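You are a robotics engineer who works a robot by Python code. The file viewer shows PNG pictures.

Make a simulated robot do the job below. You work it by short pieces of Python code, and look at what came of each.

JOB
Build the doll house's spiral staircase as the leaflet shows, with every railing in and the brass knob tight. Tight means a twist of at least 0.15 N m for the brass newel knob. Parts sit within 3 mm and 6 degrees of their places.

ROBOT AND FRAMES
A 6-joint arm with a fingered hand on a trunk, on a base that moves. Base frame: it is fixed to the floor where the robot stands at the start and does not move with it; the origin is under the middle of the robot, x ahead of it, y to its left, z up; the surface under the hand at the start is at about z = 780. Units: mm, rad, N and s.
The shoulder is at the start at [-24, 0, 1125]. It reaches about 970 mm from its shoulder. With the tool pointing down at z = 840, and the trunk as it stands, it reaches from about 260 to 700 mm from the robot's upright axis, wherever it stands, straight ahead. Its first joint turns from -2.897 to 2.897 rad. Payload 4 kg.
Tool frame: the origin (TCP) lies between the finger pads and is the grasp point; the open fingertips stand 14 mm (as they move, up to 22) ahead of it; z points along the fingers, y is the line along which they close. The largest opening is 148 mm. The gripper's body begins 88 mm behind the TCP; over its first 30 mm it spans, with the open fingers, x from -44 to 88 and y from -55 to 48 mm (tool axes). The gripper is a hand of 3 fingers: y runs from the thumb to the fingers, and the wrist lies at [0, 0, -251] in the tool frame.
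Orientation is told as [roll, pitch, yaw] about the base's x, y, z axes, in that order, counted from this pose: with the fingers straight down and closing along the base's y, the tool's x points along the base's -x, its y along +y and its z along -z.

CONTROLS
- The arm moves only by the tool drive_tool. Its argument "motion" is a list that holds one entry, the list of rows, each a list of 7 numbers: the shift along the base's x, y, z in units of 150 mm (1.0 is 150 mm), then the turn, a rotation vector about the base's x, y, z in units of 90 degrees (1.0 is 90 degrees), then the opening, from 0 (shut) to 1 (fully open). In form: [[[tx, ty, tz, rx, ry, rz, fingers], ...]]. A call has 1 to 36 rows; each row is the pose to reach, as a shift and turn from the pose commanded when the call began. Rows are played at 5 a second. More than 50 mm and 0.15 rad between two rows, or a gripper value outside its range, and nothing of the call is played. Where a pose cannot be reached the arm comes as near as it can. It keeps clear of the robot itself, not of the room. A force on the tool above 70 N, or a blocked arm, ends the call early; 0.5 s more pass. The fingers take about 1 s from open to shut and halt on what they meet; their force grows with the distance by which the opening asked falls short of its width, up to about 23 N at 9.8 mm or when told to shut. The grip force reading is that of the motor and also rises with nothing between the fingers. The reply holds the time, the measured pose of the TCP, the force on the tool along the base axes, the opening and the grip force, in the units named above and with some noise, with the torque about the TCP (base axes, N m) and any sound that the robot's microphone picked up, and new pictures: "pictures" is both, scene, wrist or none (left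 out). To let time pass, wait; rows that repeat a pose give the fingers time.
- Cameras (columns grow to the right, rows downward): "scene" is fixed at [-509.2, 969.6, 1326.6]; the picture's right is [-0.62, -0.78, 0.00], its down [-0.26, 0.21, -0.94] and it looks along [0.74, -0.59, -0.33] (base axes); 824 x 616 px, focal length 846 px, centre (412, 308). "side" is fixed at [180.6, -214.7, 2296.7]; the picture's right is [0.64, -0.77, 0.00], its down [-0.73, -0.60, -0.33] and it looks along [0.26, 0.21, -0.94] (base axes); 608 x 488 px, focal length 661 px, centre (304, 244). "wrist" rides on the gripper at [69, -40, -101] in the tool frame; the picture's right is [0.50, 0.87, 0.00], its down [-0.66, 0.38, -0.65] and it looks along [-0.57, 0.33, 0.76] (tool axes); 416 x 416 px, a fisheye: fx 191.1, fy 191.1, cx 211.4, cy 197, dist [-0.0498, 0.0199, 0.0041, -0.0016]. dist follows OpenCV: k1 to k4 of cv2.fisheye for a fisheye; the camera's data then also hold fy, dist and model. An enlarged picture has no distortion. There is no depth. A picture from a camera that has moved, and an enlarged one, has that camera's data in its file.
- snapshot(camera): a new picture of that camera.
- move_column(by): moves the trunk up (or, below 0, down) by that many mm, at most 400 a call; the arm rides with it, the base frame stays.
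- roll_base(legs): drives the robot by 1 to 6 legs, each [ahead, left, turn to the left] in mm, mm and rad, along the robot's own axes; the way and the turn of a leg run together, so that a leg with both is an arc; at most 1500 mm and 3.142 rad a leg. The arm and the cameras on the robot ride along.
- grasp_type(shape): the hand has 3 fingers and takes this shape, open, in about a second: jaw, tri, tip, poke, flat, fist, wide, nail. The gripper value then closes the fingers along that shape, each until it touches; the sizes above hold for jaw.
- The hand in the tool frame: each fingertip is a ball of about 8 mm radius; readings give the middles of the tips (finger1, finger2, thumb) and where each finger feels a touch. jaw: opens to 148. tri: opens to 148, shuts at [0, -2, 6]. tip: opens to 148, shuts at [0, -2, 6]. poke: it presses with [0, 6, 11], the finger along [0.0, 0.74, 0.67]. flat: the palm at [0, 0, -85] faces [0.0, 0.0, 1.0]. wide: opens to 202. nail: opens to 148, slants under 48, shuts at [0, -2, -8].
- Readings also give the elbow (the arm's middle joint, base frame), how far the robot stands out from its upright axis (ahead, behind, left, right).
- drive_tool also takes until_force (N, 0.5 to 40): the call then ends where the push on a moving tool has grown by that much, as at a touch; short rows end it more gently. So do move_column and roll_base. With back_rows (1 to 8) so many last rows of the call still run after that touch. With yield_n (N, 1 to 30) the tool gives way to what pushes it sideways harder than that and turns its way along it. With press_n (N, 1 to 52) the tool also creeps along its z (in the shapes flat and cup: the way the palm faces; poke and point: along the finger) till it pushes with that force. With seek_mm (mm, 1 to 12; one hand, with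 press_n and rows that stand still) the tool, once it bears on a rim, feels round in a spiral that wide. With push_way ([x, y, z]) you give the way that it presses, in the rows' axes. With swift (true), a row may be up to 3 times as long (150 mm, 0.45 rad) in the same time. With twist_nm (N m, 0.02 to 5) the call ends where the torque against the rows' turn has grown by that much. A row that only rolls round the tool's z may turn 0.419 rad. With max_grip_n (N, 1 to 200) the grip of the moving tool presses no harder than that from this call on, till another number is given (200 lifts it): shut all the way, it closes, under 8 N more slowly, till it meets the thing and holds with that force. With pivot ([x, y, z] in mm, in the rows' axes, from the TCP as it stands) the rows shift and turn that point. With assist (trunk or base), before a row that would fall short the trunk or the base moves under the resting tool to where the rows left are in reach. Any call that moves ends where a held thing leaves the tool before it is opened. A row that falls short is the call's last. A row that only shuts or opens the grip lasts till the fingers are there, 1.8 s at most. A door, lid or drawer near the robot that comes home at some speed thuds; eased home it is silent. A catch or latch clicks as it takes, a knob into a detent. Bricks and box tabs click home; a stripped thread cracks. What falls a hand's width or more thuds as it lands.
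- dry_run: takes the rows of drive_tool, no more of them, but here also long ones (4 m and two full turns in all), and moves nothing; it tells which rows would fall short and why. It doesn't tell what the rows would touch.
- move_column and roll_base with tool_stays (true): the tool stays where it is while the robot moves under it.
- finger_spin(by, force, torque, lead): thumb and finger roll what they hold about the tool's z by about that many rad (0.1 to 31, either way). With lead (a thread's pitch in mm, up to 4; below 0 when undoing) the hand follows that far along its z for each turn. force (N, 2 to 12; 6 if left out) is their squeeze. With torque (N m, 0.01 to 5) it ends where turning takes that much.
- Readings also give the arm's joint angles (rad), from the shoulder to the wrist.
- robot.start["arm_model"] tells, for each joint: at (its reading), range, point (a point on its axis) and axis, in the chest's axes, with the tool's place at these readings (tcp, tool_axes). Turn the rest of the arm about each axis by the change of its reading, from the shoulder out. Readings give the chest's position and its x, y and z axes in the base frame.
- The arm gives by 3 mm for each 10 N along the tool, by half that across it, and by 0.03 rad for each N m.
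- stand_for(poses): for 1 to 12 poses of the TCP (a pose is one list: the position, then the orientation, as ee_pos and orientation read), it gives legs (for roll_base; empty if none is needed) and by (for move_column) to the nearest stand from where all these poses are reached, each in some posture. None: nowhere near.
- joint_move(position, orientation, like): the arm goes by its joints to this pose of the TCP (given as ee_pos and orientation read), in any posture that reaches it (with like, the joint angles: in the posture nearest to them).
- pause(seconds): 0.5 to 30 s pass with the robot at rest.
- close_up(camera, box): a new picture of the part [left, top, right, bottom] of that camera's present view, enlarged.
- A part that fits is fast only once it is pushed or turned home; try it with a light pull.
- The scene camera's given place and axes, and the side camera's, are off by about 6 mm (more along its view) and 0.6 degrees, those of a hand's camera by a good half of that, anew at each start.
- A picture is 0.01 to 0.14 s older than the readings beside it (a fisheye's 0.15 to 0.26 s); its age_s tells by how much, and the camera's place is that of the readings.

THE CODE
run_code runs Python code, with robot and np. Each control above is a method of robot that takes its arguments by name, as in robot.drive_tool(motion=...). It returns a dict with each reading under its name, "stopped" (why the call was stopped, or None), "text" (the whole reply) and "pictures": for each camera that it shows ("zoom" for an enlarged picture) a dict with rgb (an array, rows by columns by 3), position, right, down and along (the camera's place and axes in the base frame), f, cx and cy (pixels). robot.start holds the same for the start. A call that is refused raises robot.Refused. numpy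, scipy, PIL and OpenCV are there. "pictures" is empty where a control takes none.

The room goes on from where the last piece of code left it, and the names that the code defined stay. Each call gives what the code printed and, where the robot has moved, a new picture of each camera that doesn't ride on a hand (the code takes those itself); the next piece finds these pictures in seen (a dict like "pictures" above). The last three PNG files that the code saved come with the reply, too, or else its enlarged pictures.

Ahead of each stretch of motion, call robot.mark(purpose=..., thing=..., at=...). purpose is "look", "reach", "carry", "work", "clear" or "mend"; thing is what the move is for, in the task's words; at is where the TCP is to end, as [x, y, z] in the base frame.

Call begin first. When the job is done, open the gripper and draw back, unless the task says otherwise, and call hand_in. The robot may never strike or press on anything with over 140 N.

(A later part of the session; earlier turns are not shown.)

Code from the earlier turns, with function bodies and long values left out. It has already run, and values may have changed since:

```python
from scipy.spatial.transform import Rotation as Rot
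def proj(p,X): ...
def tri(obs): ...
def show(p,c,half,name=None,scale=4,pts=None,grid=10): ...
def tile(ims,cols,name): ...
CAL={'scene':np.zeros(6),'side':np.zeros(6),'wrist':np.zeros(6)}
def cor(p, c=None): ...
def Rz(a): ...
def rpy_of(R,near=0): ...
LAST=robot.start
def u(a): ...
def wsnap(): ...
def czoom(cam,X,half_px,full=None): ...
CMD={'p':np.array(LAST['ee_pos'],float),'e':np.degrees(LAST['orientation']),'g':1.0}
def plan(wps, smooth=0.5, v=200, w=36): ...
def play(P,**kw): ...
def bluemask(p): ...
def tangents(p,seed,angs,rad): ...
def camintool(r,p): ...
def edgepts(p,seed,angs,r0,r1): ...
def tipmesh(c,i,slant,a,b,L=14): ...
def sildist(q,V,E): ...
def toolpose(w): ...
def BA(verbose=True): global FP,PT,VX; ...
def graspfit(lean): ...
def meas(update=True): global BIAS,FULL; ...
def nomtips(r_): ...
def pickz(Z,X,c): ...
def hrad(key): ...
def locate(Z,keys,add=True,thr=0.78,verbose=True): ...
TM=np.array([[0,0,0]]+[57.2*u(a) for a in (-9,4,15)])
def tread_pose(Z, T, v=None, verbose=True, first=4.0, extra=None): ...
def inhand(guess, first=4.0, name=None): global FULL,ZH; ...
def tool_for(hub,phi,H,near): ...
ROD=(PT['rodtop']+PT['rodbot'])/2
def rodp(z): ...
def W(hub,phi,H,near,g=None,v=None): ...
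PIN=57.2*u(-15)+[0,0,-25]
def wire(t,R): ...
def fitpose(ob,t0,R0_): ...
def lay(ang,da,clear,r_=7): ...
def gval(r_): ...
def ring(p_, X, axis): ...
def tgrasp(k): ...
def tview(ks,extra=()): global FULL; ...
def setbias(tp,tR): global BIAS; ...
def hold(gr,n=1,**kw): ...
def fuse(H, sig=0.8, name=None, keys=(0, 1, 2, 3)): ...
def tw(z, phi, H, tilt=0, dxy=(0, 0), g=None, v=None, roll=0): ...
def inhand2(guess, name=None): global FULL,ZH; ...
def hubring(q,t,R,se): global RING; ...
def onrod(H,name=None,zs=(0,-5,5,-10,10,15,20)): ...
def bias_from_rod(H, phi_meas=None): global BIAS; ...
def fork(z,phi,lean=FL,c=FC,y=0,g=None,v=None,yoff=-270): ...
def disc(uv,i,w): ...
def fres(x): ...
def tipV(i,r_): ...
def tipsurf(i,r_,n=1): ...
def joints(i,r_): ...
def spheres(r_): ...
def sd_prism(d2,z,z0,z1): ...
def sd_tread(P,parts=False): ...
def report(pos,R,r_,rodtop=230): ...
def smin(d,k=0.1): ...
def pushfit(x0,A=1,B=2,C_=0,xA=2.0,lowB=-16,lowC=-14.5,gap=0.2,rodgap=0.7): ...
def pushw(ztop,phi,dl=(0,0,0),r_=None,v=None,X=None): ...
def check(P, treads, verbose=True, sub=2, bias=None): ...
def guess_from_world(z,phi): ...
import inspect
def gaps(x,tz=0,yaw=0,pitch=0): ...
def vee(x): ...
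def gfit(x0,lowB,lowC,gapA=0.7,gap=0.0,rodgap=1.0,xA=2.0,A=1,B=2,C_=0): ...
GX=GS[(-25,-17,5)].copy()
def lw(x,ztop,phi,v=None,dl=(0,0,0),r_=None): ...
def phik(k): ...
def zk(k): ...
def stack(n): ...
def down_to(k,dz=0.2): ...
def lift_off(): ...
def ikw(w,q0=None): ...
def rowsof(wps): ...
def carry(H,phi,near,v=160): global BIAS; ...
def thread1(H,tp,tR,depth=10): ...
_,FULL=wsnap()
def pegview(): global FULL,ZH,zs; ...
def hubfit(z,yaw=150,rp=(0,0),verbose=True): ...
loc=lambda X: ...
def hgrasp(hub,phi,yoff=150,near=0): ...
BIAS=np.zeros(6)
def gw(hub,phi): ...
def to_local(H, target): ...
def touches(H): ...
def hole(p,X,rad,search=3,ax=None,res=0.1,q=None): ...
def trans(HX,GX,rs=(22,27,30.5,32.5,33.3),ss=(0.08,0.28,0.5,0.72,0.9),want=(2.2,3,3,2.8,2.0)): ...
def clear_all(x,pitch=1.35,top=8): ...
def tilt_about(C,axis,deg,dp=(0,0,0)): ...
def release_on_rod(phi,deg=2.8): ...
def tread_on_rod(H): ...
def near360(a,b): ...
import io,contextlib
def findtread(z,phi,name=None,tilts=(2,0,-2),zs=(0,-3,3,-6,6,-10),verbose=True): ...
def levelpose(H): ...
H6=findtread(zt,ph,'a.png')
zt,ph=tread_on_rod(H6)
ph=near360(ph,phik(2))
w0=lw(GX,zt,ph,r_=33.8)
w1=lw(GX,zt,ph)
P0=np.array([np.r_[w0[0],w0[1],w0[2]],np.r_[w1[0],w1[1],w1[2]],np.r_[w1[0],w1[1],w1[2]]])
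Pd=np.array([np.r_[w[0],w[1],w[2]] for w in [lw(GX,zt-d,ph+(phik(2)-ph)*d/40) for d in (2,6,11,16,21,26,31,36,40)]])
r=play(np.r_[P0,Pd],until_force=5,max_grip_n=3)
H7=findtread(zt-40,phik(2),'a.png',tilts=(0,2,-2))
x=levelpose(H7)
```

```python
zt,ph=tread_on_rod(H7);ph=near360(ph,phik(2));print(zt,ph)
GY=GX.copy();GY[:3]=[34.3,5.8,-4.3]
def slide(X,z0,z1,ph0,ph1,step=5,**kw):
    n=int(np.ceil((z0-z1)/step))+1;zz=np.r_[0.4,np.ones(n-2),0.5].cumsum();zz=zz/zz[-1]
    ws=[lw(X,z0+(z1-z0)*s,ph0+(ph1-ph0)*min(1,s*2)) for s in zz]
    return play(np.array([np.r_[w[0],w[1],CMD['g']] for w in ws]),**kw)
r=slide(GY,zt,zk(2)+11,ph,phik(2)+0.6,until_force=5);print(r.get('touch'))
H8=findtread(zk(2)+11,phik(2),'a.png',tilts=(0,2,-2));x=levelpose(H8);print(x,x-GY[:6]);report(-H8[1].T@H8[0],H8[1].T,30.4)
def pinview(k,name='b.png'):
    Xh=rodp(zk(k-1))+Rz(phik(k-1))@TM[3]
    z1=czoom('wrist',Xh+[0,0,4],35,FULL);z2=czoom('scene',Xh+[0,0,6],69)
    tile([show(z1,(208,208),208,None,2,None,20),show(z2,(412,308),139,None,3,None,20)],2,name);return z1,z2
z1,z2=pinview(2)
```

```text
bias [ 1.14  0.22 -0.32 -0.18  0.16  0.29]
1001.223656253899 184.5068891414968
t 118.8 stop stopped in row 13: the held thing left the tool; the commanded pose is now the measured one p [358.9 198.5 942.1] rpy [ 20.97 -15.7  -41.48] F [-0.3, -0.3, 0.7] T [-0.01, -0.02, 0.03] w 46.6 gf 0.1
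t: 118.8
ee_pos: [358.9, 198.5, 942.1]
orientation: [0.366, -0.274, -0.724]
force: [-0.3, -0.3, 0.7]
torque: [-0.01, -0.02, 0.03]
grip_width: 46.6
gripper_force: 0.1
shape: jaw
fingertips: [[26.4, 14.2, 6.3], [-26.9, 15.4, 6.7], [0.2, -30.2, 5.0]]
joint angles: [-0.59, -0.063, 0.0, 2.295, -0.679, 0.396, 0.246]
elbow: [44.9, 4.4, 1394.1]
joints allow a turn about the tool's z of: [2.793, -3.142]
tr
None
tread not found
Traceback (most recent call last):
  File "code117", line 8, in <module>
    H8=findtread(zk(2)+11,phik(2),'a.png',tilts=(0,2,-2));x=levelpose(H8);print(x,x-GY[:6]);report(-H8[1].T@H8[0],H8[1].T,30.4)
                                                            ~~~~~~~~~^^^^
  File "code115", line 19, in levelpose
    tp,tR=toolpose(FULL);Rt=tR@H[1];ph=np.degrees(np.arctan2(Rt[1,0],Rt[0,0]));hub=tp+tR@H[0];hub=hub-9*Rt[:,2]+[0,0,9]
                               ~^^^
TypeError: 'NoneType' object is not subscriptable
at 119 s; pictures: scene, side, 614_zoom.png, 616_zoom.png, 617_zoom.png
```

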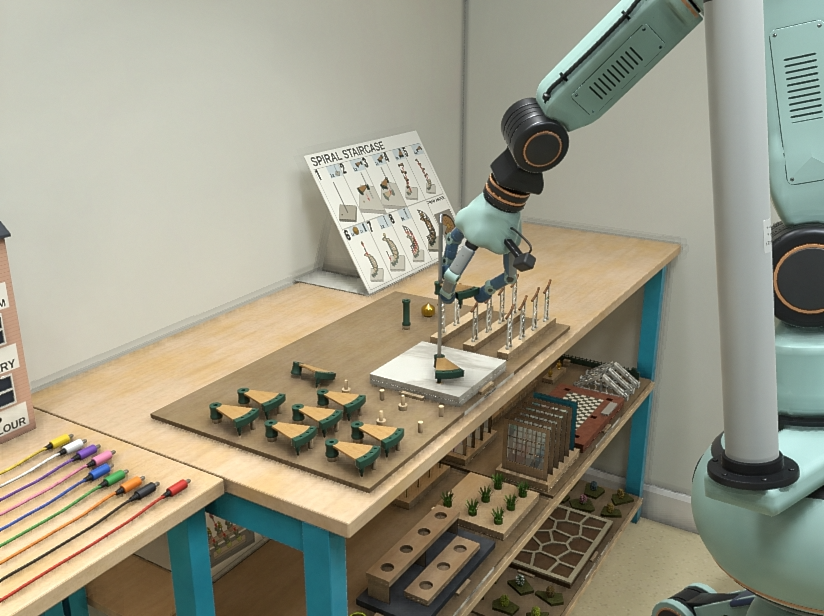

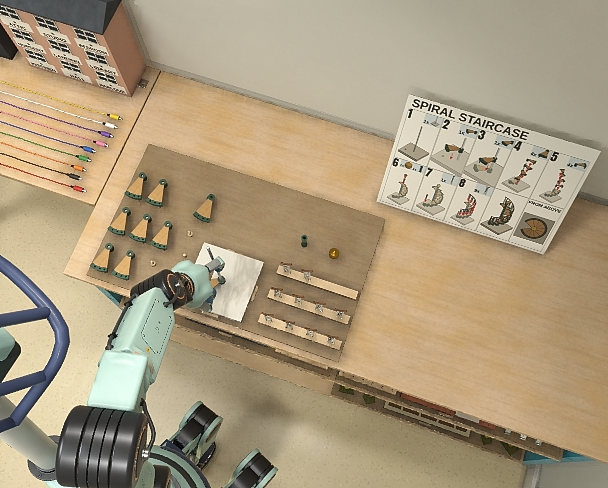

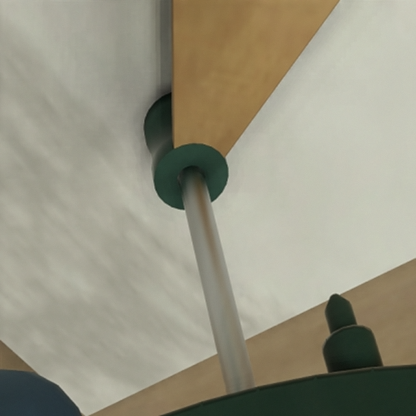

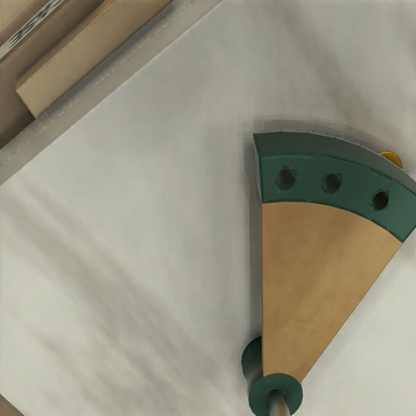

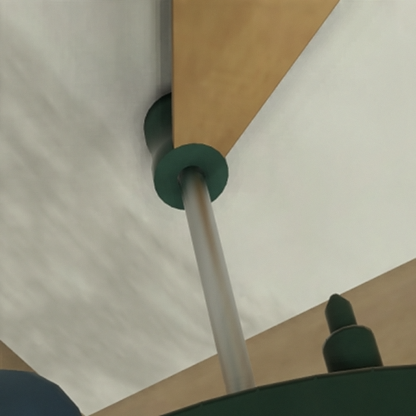

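```python
H8=findtread(946,phik(2),'a.png',tilts=(0,2,-2),zs=(0,3,6,9,-3,-6,-9,12))
if H8 is not None: x=levelpose(H8);print(x,x-GY[:6]);report(-H8[1].T@H8[0],H8[1].T,31)
show(czoom('scene',rodp(946)+25*u(185),69),(412,308),(300,220),'b.png',2,None,20);print(LAST['text'])
```

```text
feats [1, 2, 3, 0] res 0.96 tool in tread [34.39  6.47 -2.21] [ 21.89 -16.65 132.61]
  tread at [  0.29  -0.39 945.01] [  -0.22   -1.21 -174.23]
[ 34.24   6.5   -1.51  21.12 -15.66 132.82] [-0.06  0.7   2.79  0.28  0.03 -0.21]
  0 gap 0.84 at [ 48.6 -19.3  -9. ] rod 40.23 low -19.0
  1 gap 0.51 at [1.8 8.5 0.4] rod 1.77 low -1.8
  2 gap 1.61 at [57.9 22.7 -9.8] rod None low -27.5
  rod clearance: fingers 7.6 body 31.8
t: 118.8
ee_pos: [358.9, 198.5, 942.1]
orientation: [0.366, -0.274, -0.724]
force: [-0.3, -0.3, 0.7]
torque: [-0.01, -0.02, 0.03]
grip_width: 46.6
gripper_force: 0.1
shape: jaw
fingertips: [[26.4, 14.2, 6.3], [-26.9, 15.4, 6.7], [0.2, -30.2, 5.0]]
joint angles: [-0.59, -0.063, 0.0, 2.295, -0.679, 0.396, 0.246]
elbow: [44.9, 4.4, 1394.1]
joints allow a turn about the tool's z of: [2.793, -3.142]
trunk travel left (down, up): [-176.0, 141.0]
robot x, y, heading: [-3.5, 1.8, -0.004]
stands out: [407.0, 313.0, 336.0, 260.0]
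chest position: [-68.1, 0.3, 1031.3]
chest axes: [[0.9823, 0.0, -0.1873], [0.0, 1.0, 0.0], [0.1873, 0.0, 0.9823]]
stops so far: 1, the hardest at 78 N
stopped in row 13: the held thing left the tool; the commanded pose is now the measured one
at 119 s; pictures: a.png, b.png
```

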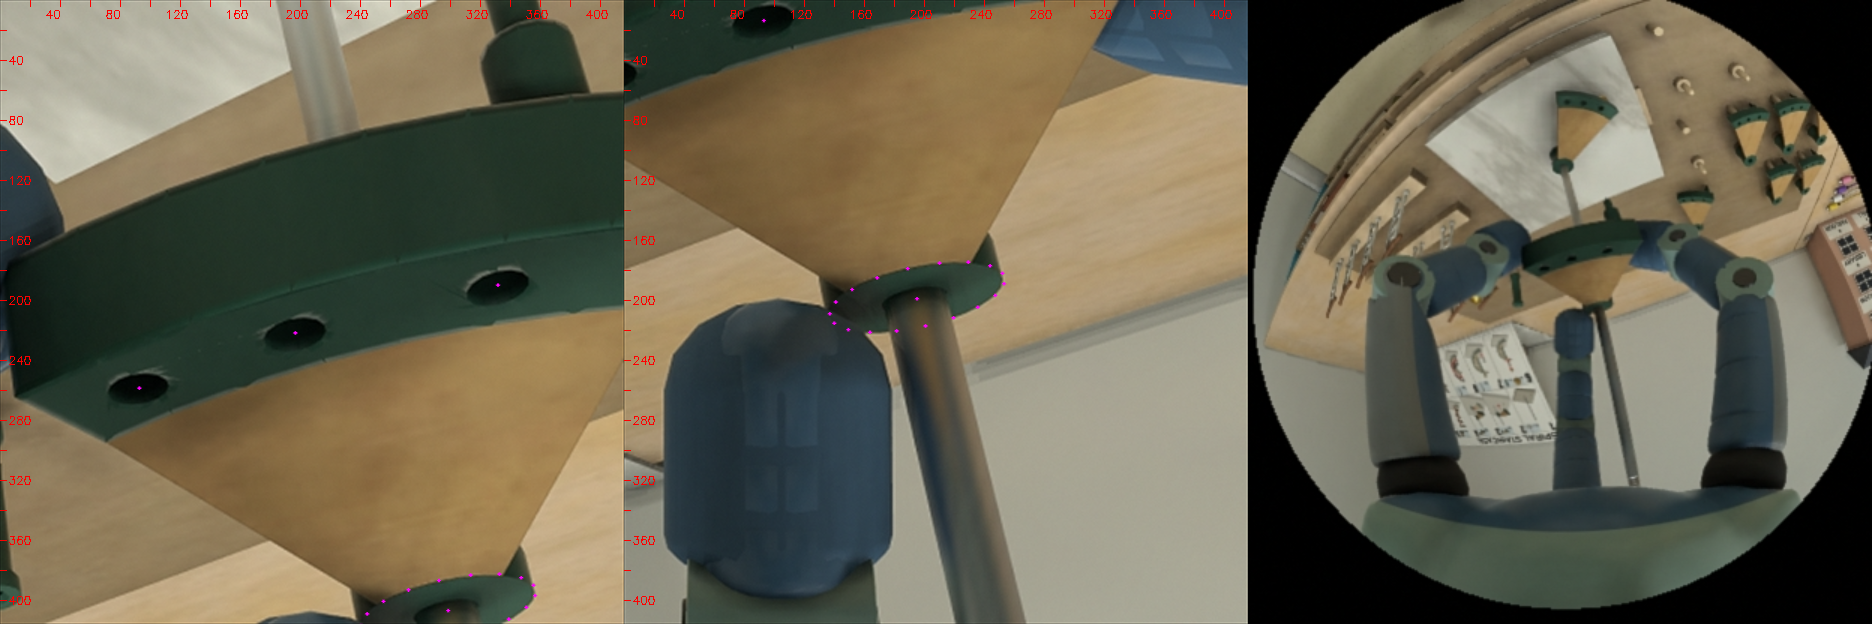

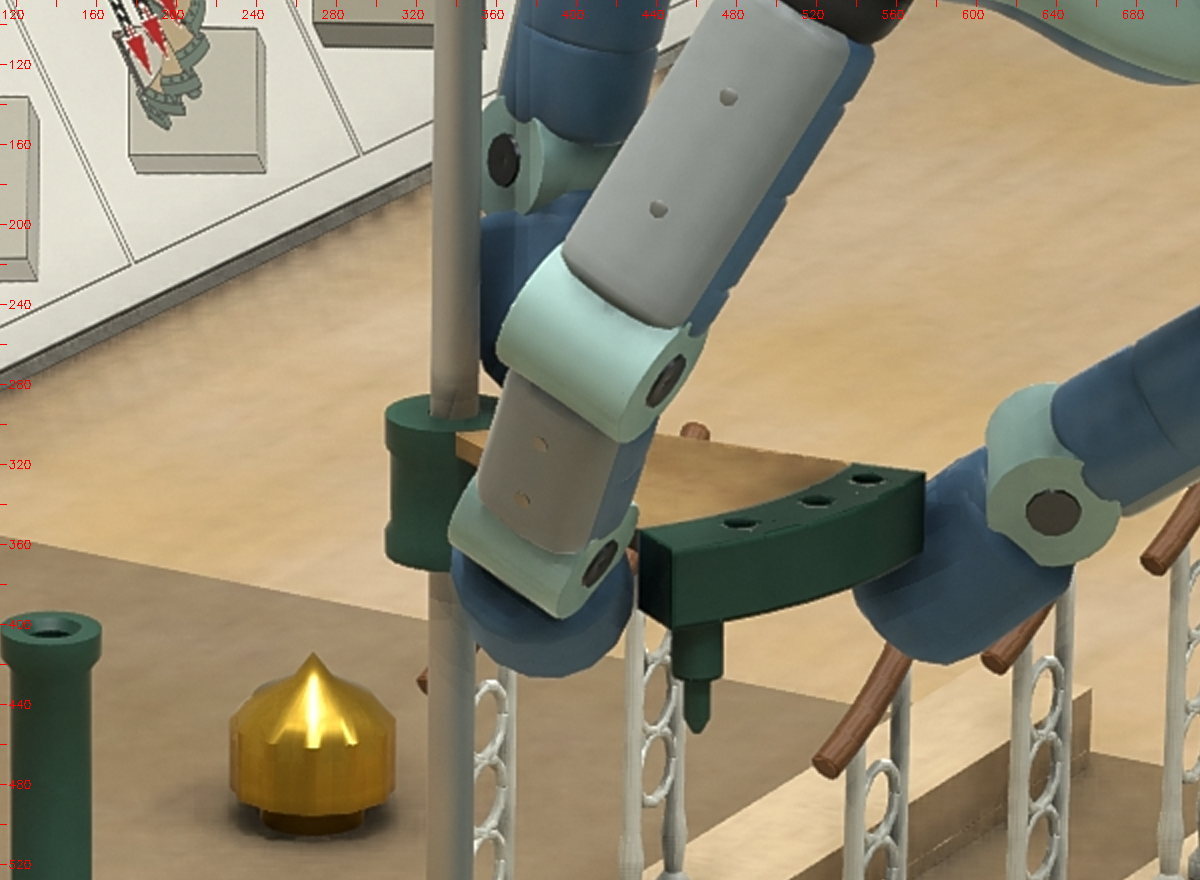

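```python
zt,ph=tread_on_rod(H8);ph=near360(ph,phik(2));print(zt,ph)
GY=GX.copy();GY[:6]=[33.8,6.1,-1.5,21.12,-15.66,132.82]
r=slide(GY,zt,zk(2)+11,ph,phik(2),until_force=5);print(r.get('touch'))
tp,tR=toolpose(wsnap()[1])
H8=findtread(tp[2]+2,phik(2),'a.png',tilts=(0,2,-2),zs=(0,3,-3,6,-6,-9))
if H8 is not None: x=levelpose(H8);print(x,x-GY[:6]);report(-H8[1].T@H8[0],H8[1].T,LAST['grip_width']/2+8)
def pinview(k,name='b.png'):
    Xh=rodp(zk(k-1))+Rz(phik(k-1))@TM[3]
    z1=czoom('wrist',Xh+[0,0,4],35,FULL);z2=czoom('scene',Xh+[0,0,6],69)
    tile([show(z1,(208,208),208,None,2,None,20),show(z2,(412,308),139,None,3,None,20)],2,name);return z1,z2
z1,z2=pinview(2)
```

```text
bias [0.76 0.16 0.7  0.15 0.04 0.08]
944.3119220870999 185.76825923694847
t 123.0 stop None p [358.2 198.6 854.4] rpy [ 21.08 -15.7  -42.  ] F [0.3, 0.3, -0.4] T [-0.01, 0.01, -0.03] w 46.8 gf 0.1
  err [-1.02 -0.61  1.73] [ 0.12 -0.   -0.04] q [-0.567, 0.148, 0.0, 2.367, -1.459, 0.237, 1.052]
None
  feats [1, 2, 3, 0] res 0.89 tool in tread [33.51  6.38 -0.97] [ 19.83 -15.91 133.21]
  tread at [ -0.63   0.54 854.49] [  -0.96    0.76 -174.89]
[ 33.61   6.51  -1.53  21.09 -15.73 132.87] [-0.19  0.41 -0.03 -0.03 -0.07  0.05]
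  0 gap 0.89 at [ 42.6 -17.5  -3.5] rod 38.77 low -18.0
  1 gap 0.67 at [0.1 8.8 0.6] rod 1.39 low -1.3
  2 gap 1.26 at [58.4 22.5 -9.3] rod 59.9 low -25.3
  rod clearance: fingers 7.1 body 27.2
at 123 s; pictures: scene, side, a.png, b.png
```

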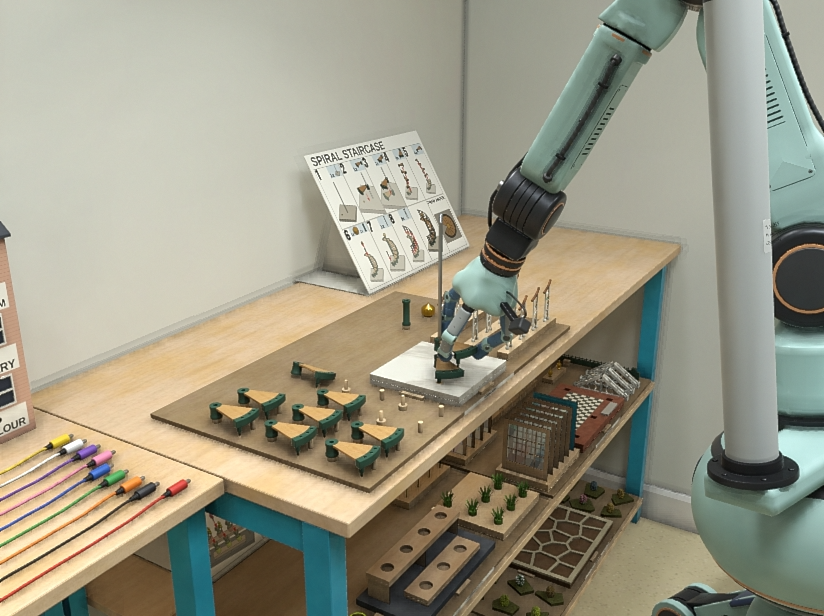

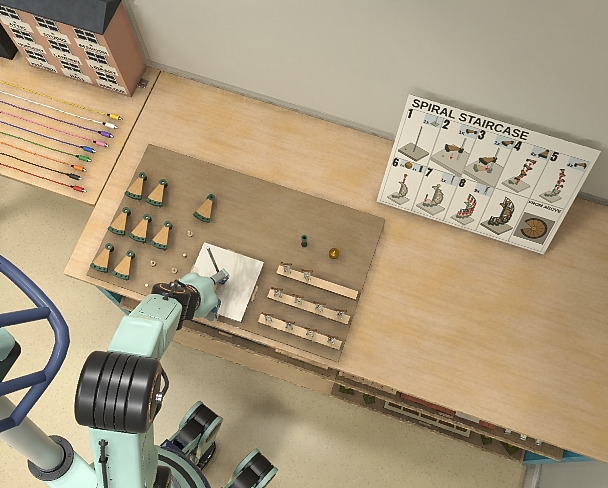

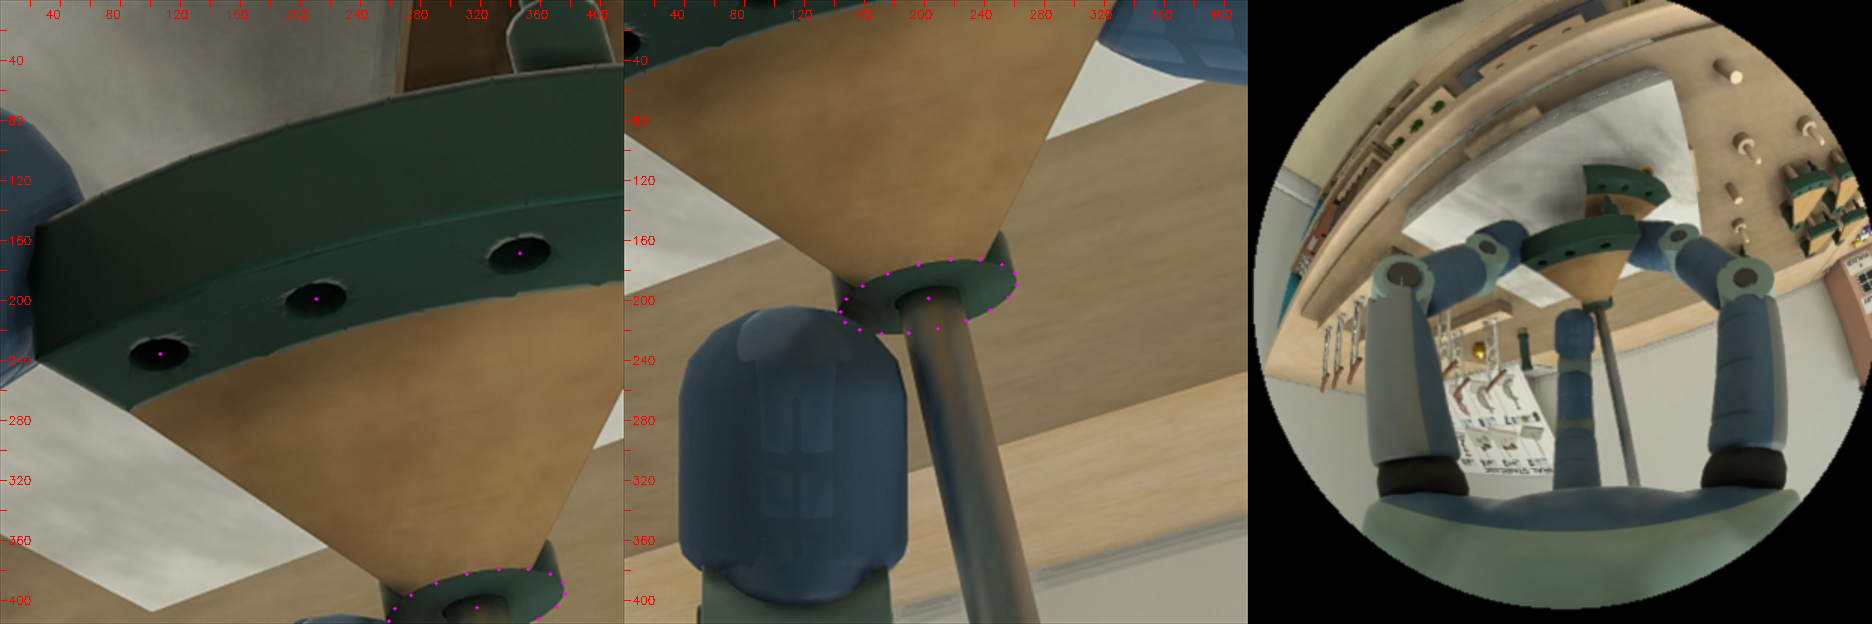

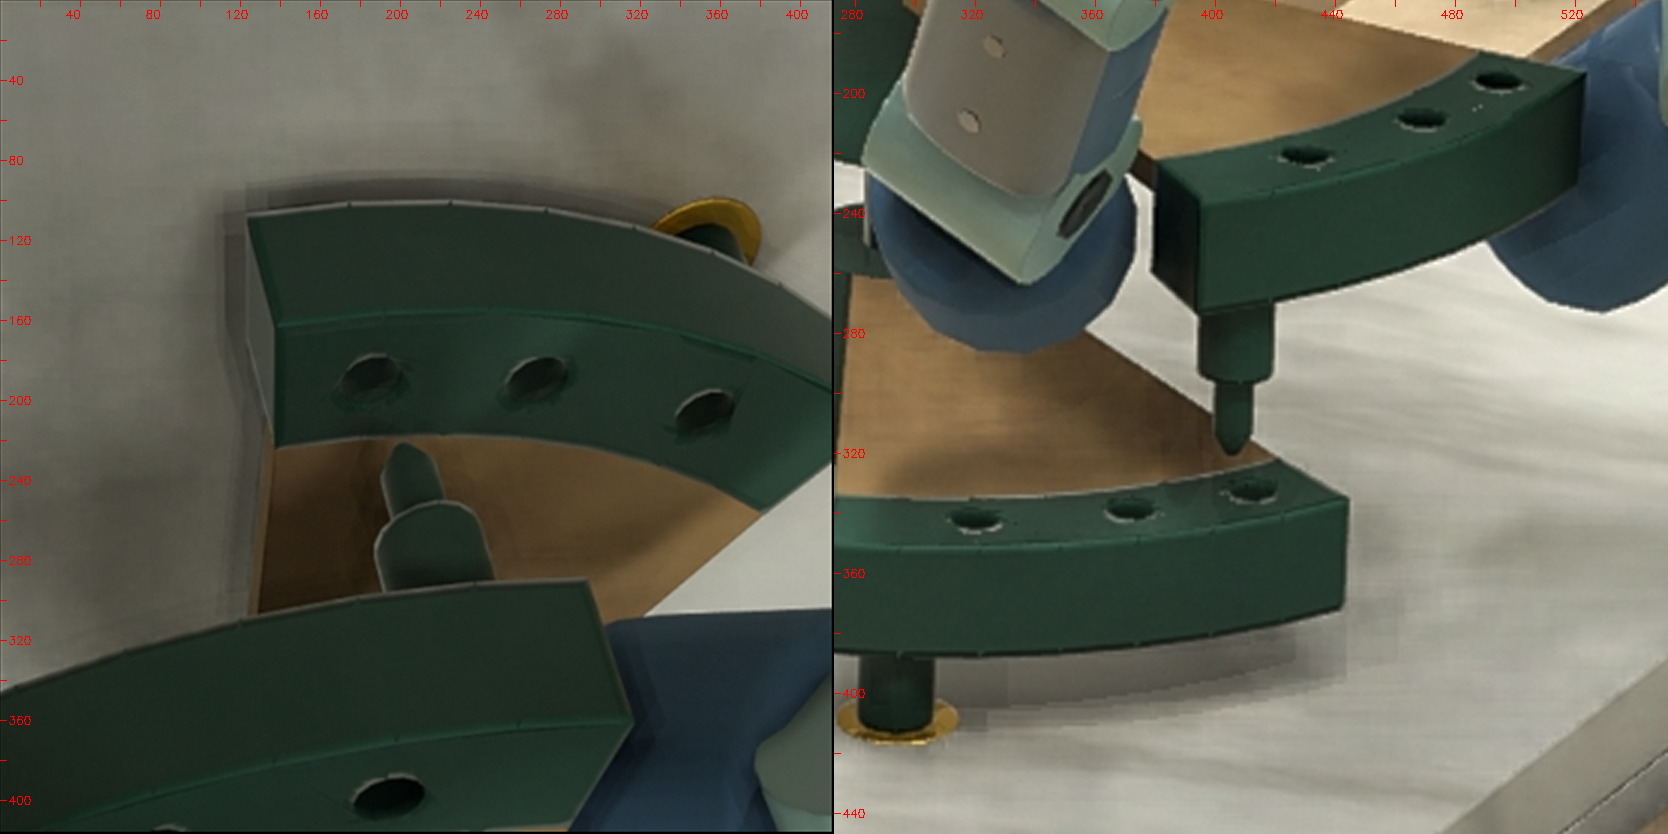

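```python
Xp,e1=tri([(cor(z1),np.array([201.,223.5])),(cor(z2),np.array([405.5,319.5]))])
Xh,e2=tri([(cor(z1),np.array([185.5,189.])),(cor(z2),np.array([413.3,332.]))])
print((Xp-Xh)@Rz(phik(2)-15),e1,e2)
tp,tR=toolpose(FULL);Xm=tp+tR@(H8[0]+H8[1]@PIN);Xn=rodp(zk(1))+Rz(phik(1))@TM[3]
print('model pin',(Xm-Xn)@Rz(phik(2)-15),'tri pin',(Xp-Xn)@Rz(phik(2)-15),'tri hole',(Xh-Xn)@Rz(phik(2)-15))
print(proj(cor(z1),Xm),proj(cor(z1),Xn),proj(cor(z2),Xm),proj(cor(z2),Xn))
```

```text
[-2.04 -1.38  3.19] [np.float64(0.34845148965410866), np.float64(0.34845148965419936)] [np.float64(0.7813121752004447), np.float64(0.7813121752004631)]
model pin [ 0.5  -1.1   3.15] tri pin [-0.19 -1.53  2.87] tri hole [ 1.84 -0.15 -0.32]
[200.17 223.92] [185.05 208.91] [409.34 320.31] [411.9  330.54]
at 123 s; pictures: none, as the robot has not moved
```

```python
tp,tR=toolpose(FULL);t=tp+tR@H8[0];R=tR@H8[1]
W1=wire(rodp(zk(1)),Rz(phik(1)));W2=wire(t,R)
z3=czoom('wrist',Xn,70,FULL)
tile([show(z3,(208,208),208,None,2.2,proj(cor(z3),np.r_[W1,W2]),20),show(z2,(412,308),(208,208),None,2.2,proj(cor(z2),np.r_[W1,W2]),20)],2,'a.png')
print(z1['position'],z3['position'],FULL['position'],z1['f'],z1['cx'],z1['cy'],z1['along'])
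```

```text
[244.8 204.2 912.3] [244.8 204.2 912.3] [244.8 204.2 912.3] 915.6 62.4 561.2 [ 0.91 -0.04 -0.41]
at 123 s; pictures: a.png
```

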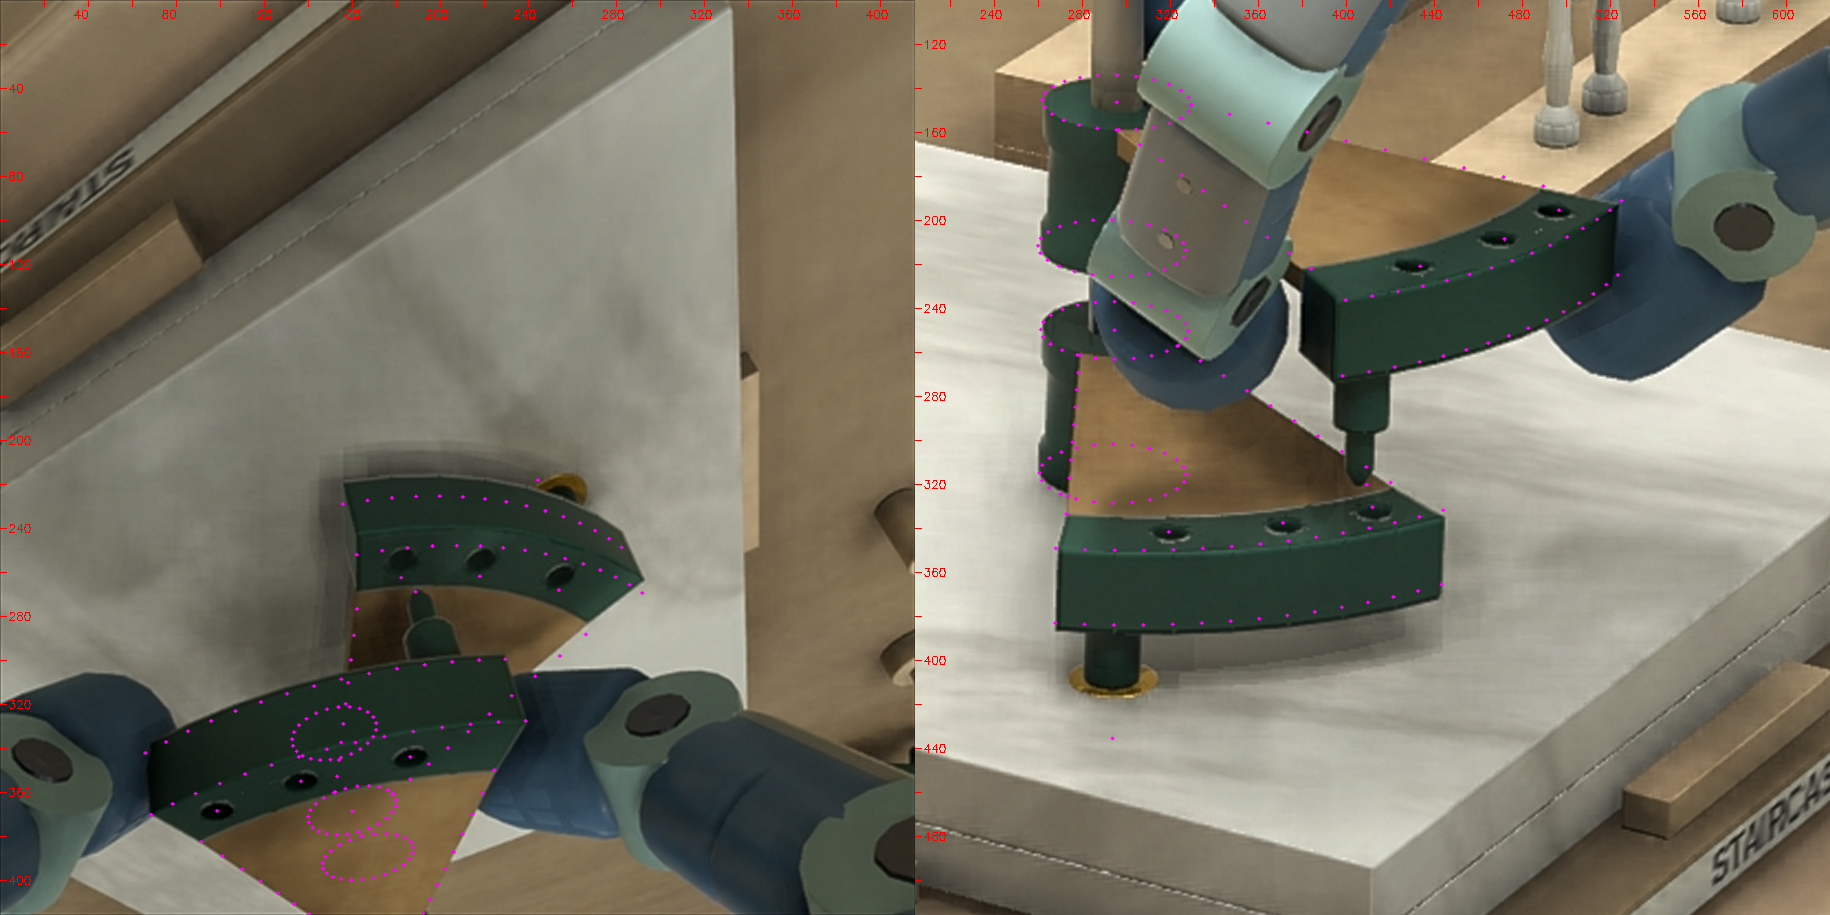

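```python
r=robot.snapshot(camera='wrist');print({k:v for k,v in r['pictures']['wrist'].items() if k!='rgb'},r.keys())
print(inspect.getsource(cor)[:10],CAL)
```

```text
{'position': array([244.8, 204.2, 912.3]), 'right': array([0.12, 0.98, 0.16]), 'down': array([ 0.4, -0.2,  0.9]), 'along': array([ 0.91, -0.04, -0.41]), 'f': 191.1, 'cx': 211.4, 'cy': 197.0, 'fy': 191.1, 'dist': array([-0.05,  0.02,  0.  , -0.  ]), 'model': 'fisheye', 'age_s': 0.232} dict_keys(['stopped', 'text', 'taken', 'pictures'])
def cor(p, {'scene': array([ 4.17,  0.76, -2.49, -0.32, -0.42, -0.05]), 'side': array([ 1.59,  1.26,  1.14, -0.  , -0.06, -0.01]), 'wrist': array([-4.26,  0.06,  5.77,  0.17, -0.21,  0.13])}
at 123 s; pictures: none, as the robot has not moved
```

```python
_plan0=plan
def still(P,n=1): return np.r_[P,np.repeat(P[-1:],n,0)]
def go(wps,smooth=0.5,v=200,w=36,rest=1,**kw): return play(still(plan(wps,smooth,v,w),rest),**kw)
LAST=robot.pause(seconds=0.5)
H8=findtread(855,phik(2),None,tilts=(0,2,-2));x=levelpose(H8);print(x,x-GY[:6]);report(-H8[1].T@H8[0],H8[1].T,30.3)
z1,z2=pinview(2)
tp,tR=toolpose(FULL);Xm=tp+tR@(H8[0]+H8[1]@PIN);print('model pin',(Xm-Xn)@Rz(phik(2)-15));print(proj(cor(z1),Xm),proj(cor(z1),Xn),proj(cor(z2),Xm),proj(cor(z2),Xn))
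```

```text
feats [1, 2, 3, 0] res 0.4 tool in tread [33.4   5.83 -0.25] [ 20.59 -16.53 134.16]
  tread at [ -0.49  -0.71 853.32] [  -0.92   -0.19 -176.03]
[ 33.37   5.97  -0.23  21.11 -15.73 134.02] [-0.43 -0.13  1.27 -0.01 -0.07  1.2 ]
  0 gap 0.03 at [ 43.8 -17.1  -2.9] rod 37.56 low -17.3
  1 gap 0.69 at [0.7 8.7 0.6] rod 0.09 low -0.5
  2 gap 0.51 at [57.8 21.7 -9.3] rod 57.85 low -24.6
  rod clearance: fingers 5.7 body 28.7
model pin [ 0.52 -0.91  2.89]
[197.86 221.66] [184.7  208.29] [410.03 321.18] [411.9  330.54]
at 124 s; pictures: scene, side, b.png
```

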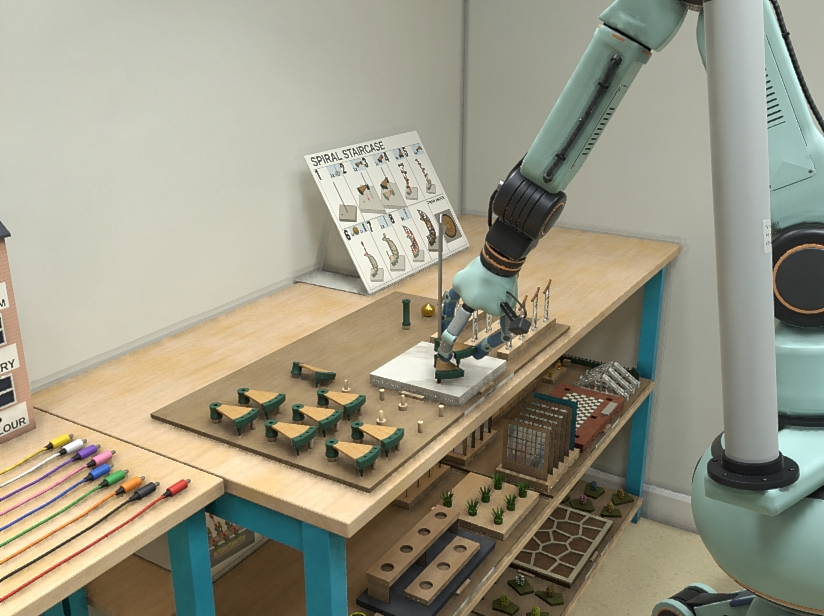

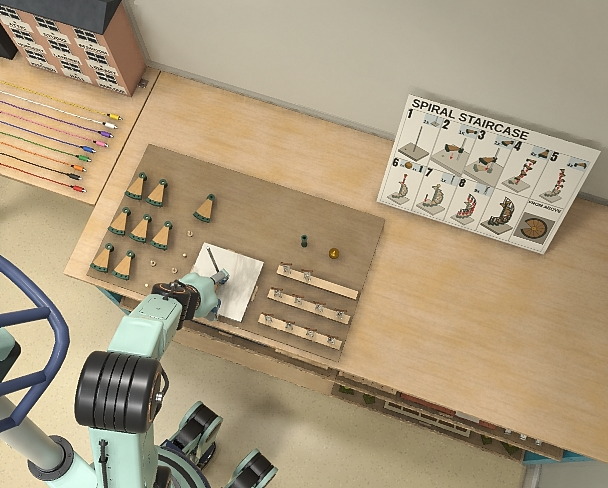

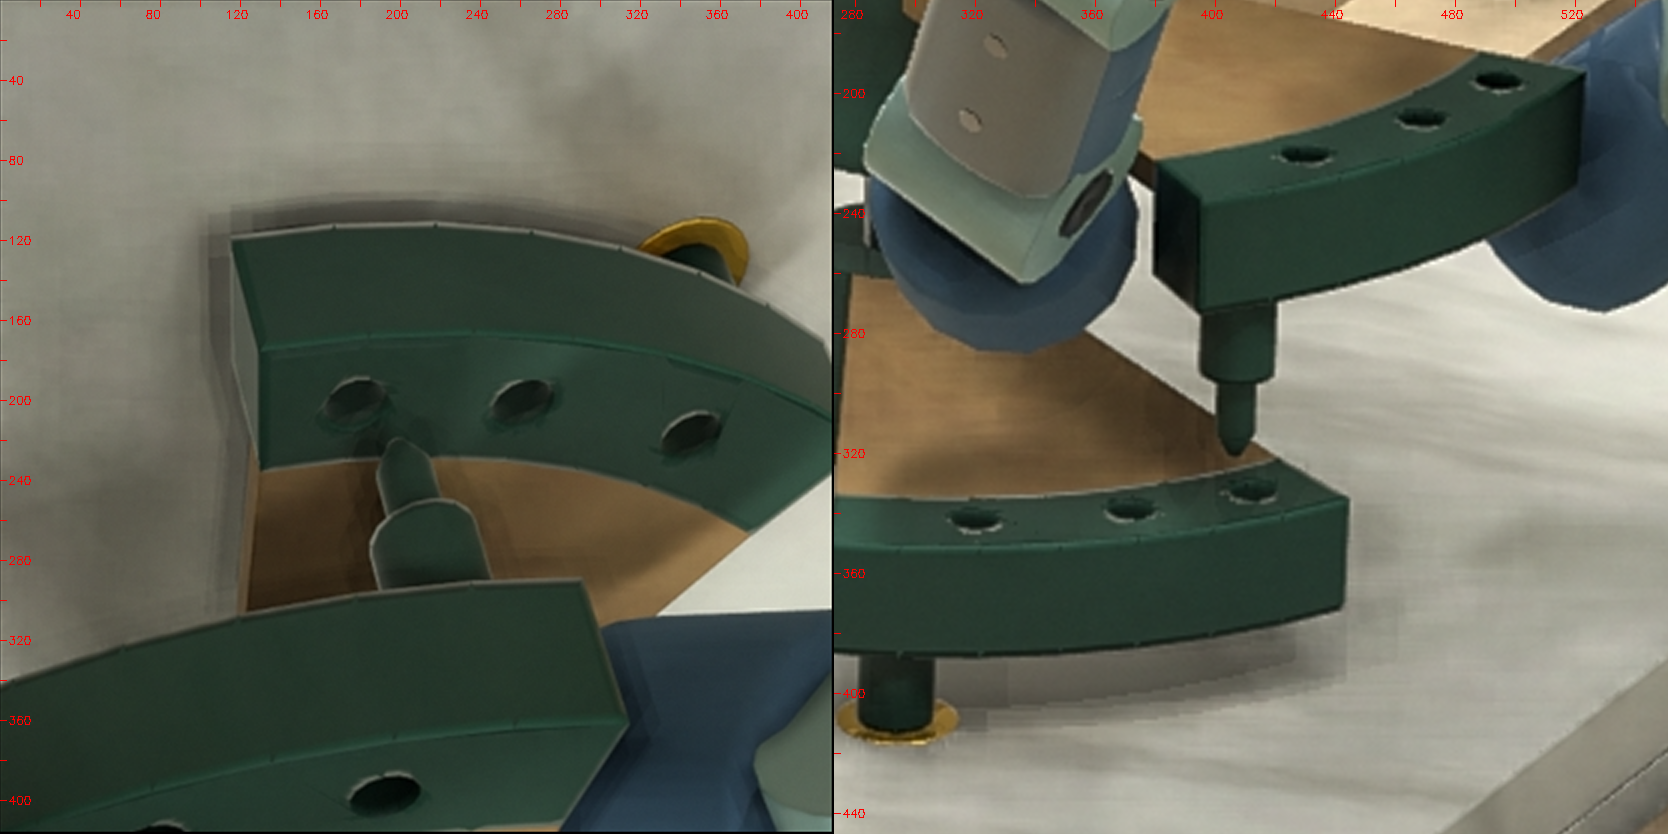

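```python
def about_rod(dphi,dz,v=None,dl=(0,0,0),phi=0):
    p=ROD+Rz(dphi)@(CMD['p']+BIAS[:3]-ROD)-BIAS[:3]+[0,0,dz]+Rz(phi)@np.array(dl,float)
    w=(p,CMD['e']+[0,0,dphi],None)
    return w if v is None else w+(v,)
r=go([about_rod(1.7,-1.0,4,(0,.3,0),185)],0.2,w=5)
z1,z2=pinview(2)
```

```text
t 124.8 stop None p [360.3 197.9 853.3] rpy [ 20.97 -15.64 -40.16] F [-0.5, -0.4, 0.8] T [0.02, 0.02, 0.01] w 46.9 gf 0.1
  err [ 0.76 -0.03  1.63] [0.   0.05 0.09] q [-0.552, 0.147, 0.0, 2.374, -1.497, 0.215, 1.049]
at 125 s; pictures: scene, side, b.png
```

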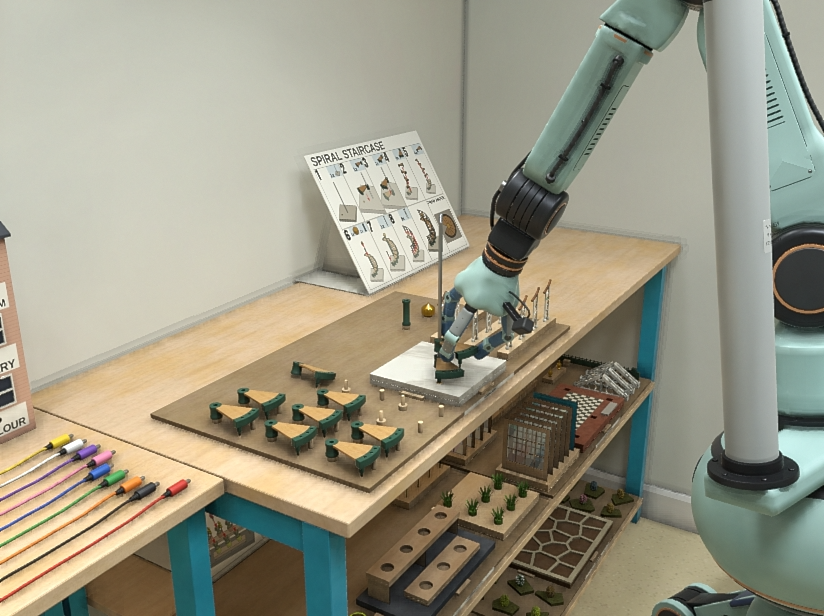

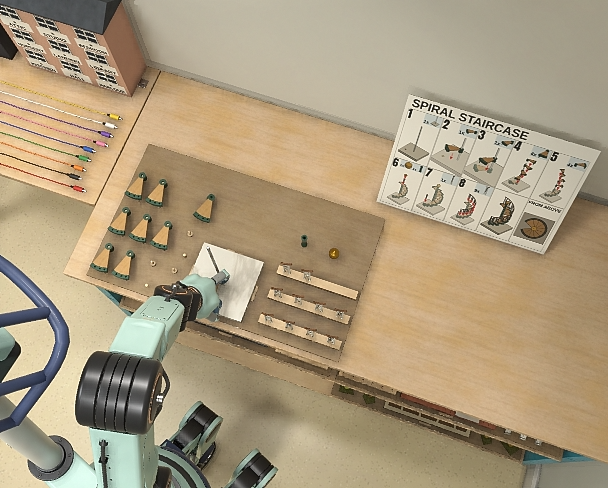

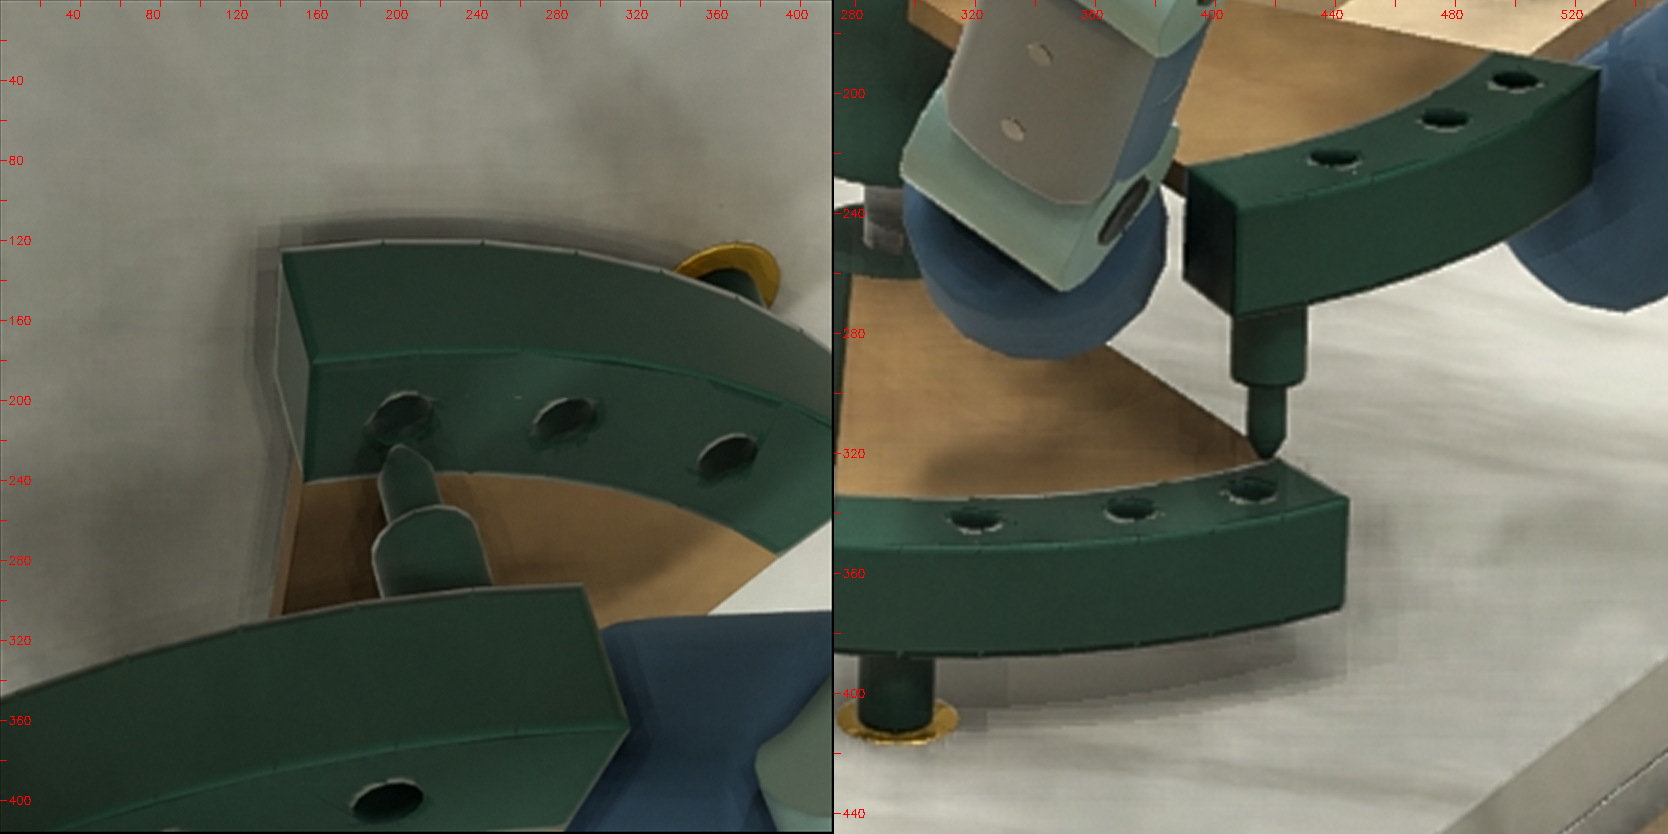

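```python
r=go([about_rod(-0.6,-1.5,5),about_rod(-0.7,-11,8)],0.2,w=5,until_force=2.5);print(r.get('touch'))
z1,z2=pinview(2)
H9=findtread(zk(2),phik(2),None,tilts=(0,2,-2));print(zk(2))
```

```text
t 127.2 stop stopped in row 9: the force on the tool changed by as much as was asked; the commanded pose now lies on the row's line, as far along as the tool got p [358.8 198.4 844.5] rpy [ 21.08 -15.81 -40.74] F [0.1, 0.8, 1.7] T [-0.02, -0.05, 0.03] w 46.2 gf 0.1
t: 127.2
ee_pos: [358.8, 198.4, 844.5]
orientation: [0.368, -0.276, -0.711]
force: [0.1, 0.8, 1.7]
torque: [-0.02, -0.05, 0.03]
grip_width: 46.2
gripper_force: 0.1
shape: jaw
fingertips: [[26.4, 16.3, 6.3], [-26.2, 16.4, 6.4], [0.2, -30.2, 5.0]]
touch: [-, [-24.1, 19.4, 15.1], -]
joint angles: [-0.553, 0.171, 0.0, 2.377, -1.632, 0.22, 1.197]
elbow: [112.4, 50.7, 1366.0]
joints allow a turn about t
[None, [-24.1, 19.4, 15.1], None]
  feats [1, 2, 3, 0] res 0.76 tool in tread [33.84  6.34 -1.31] [ 19.95 -15.76 133.47]
  tread at [ -1.36  -0.16 844.99] [  -0.73    0.8  -173.96]
843.8664829286944
at 127 s; pictures: scene, side, b.png
```

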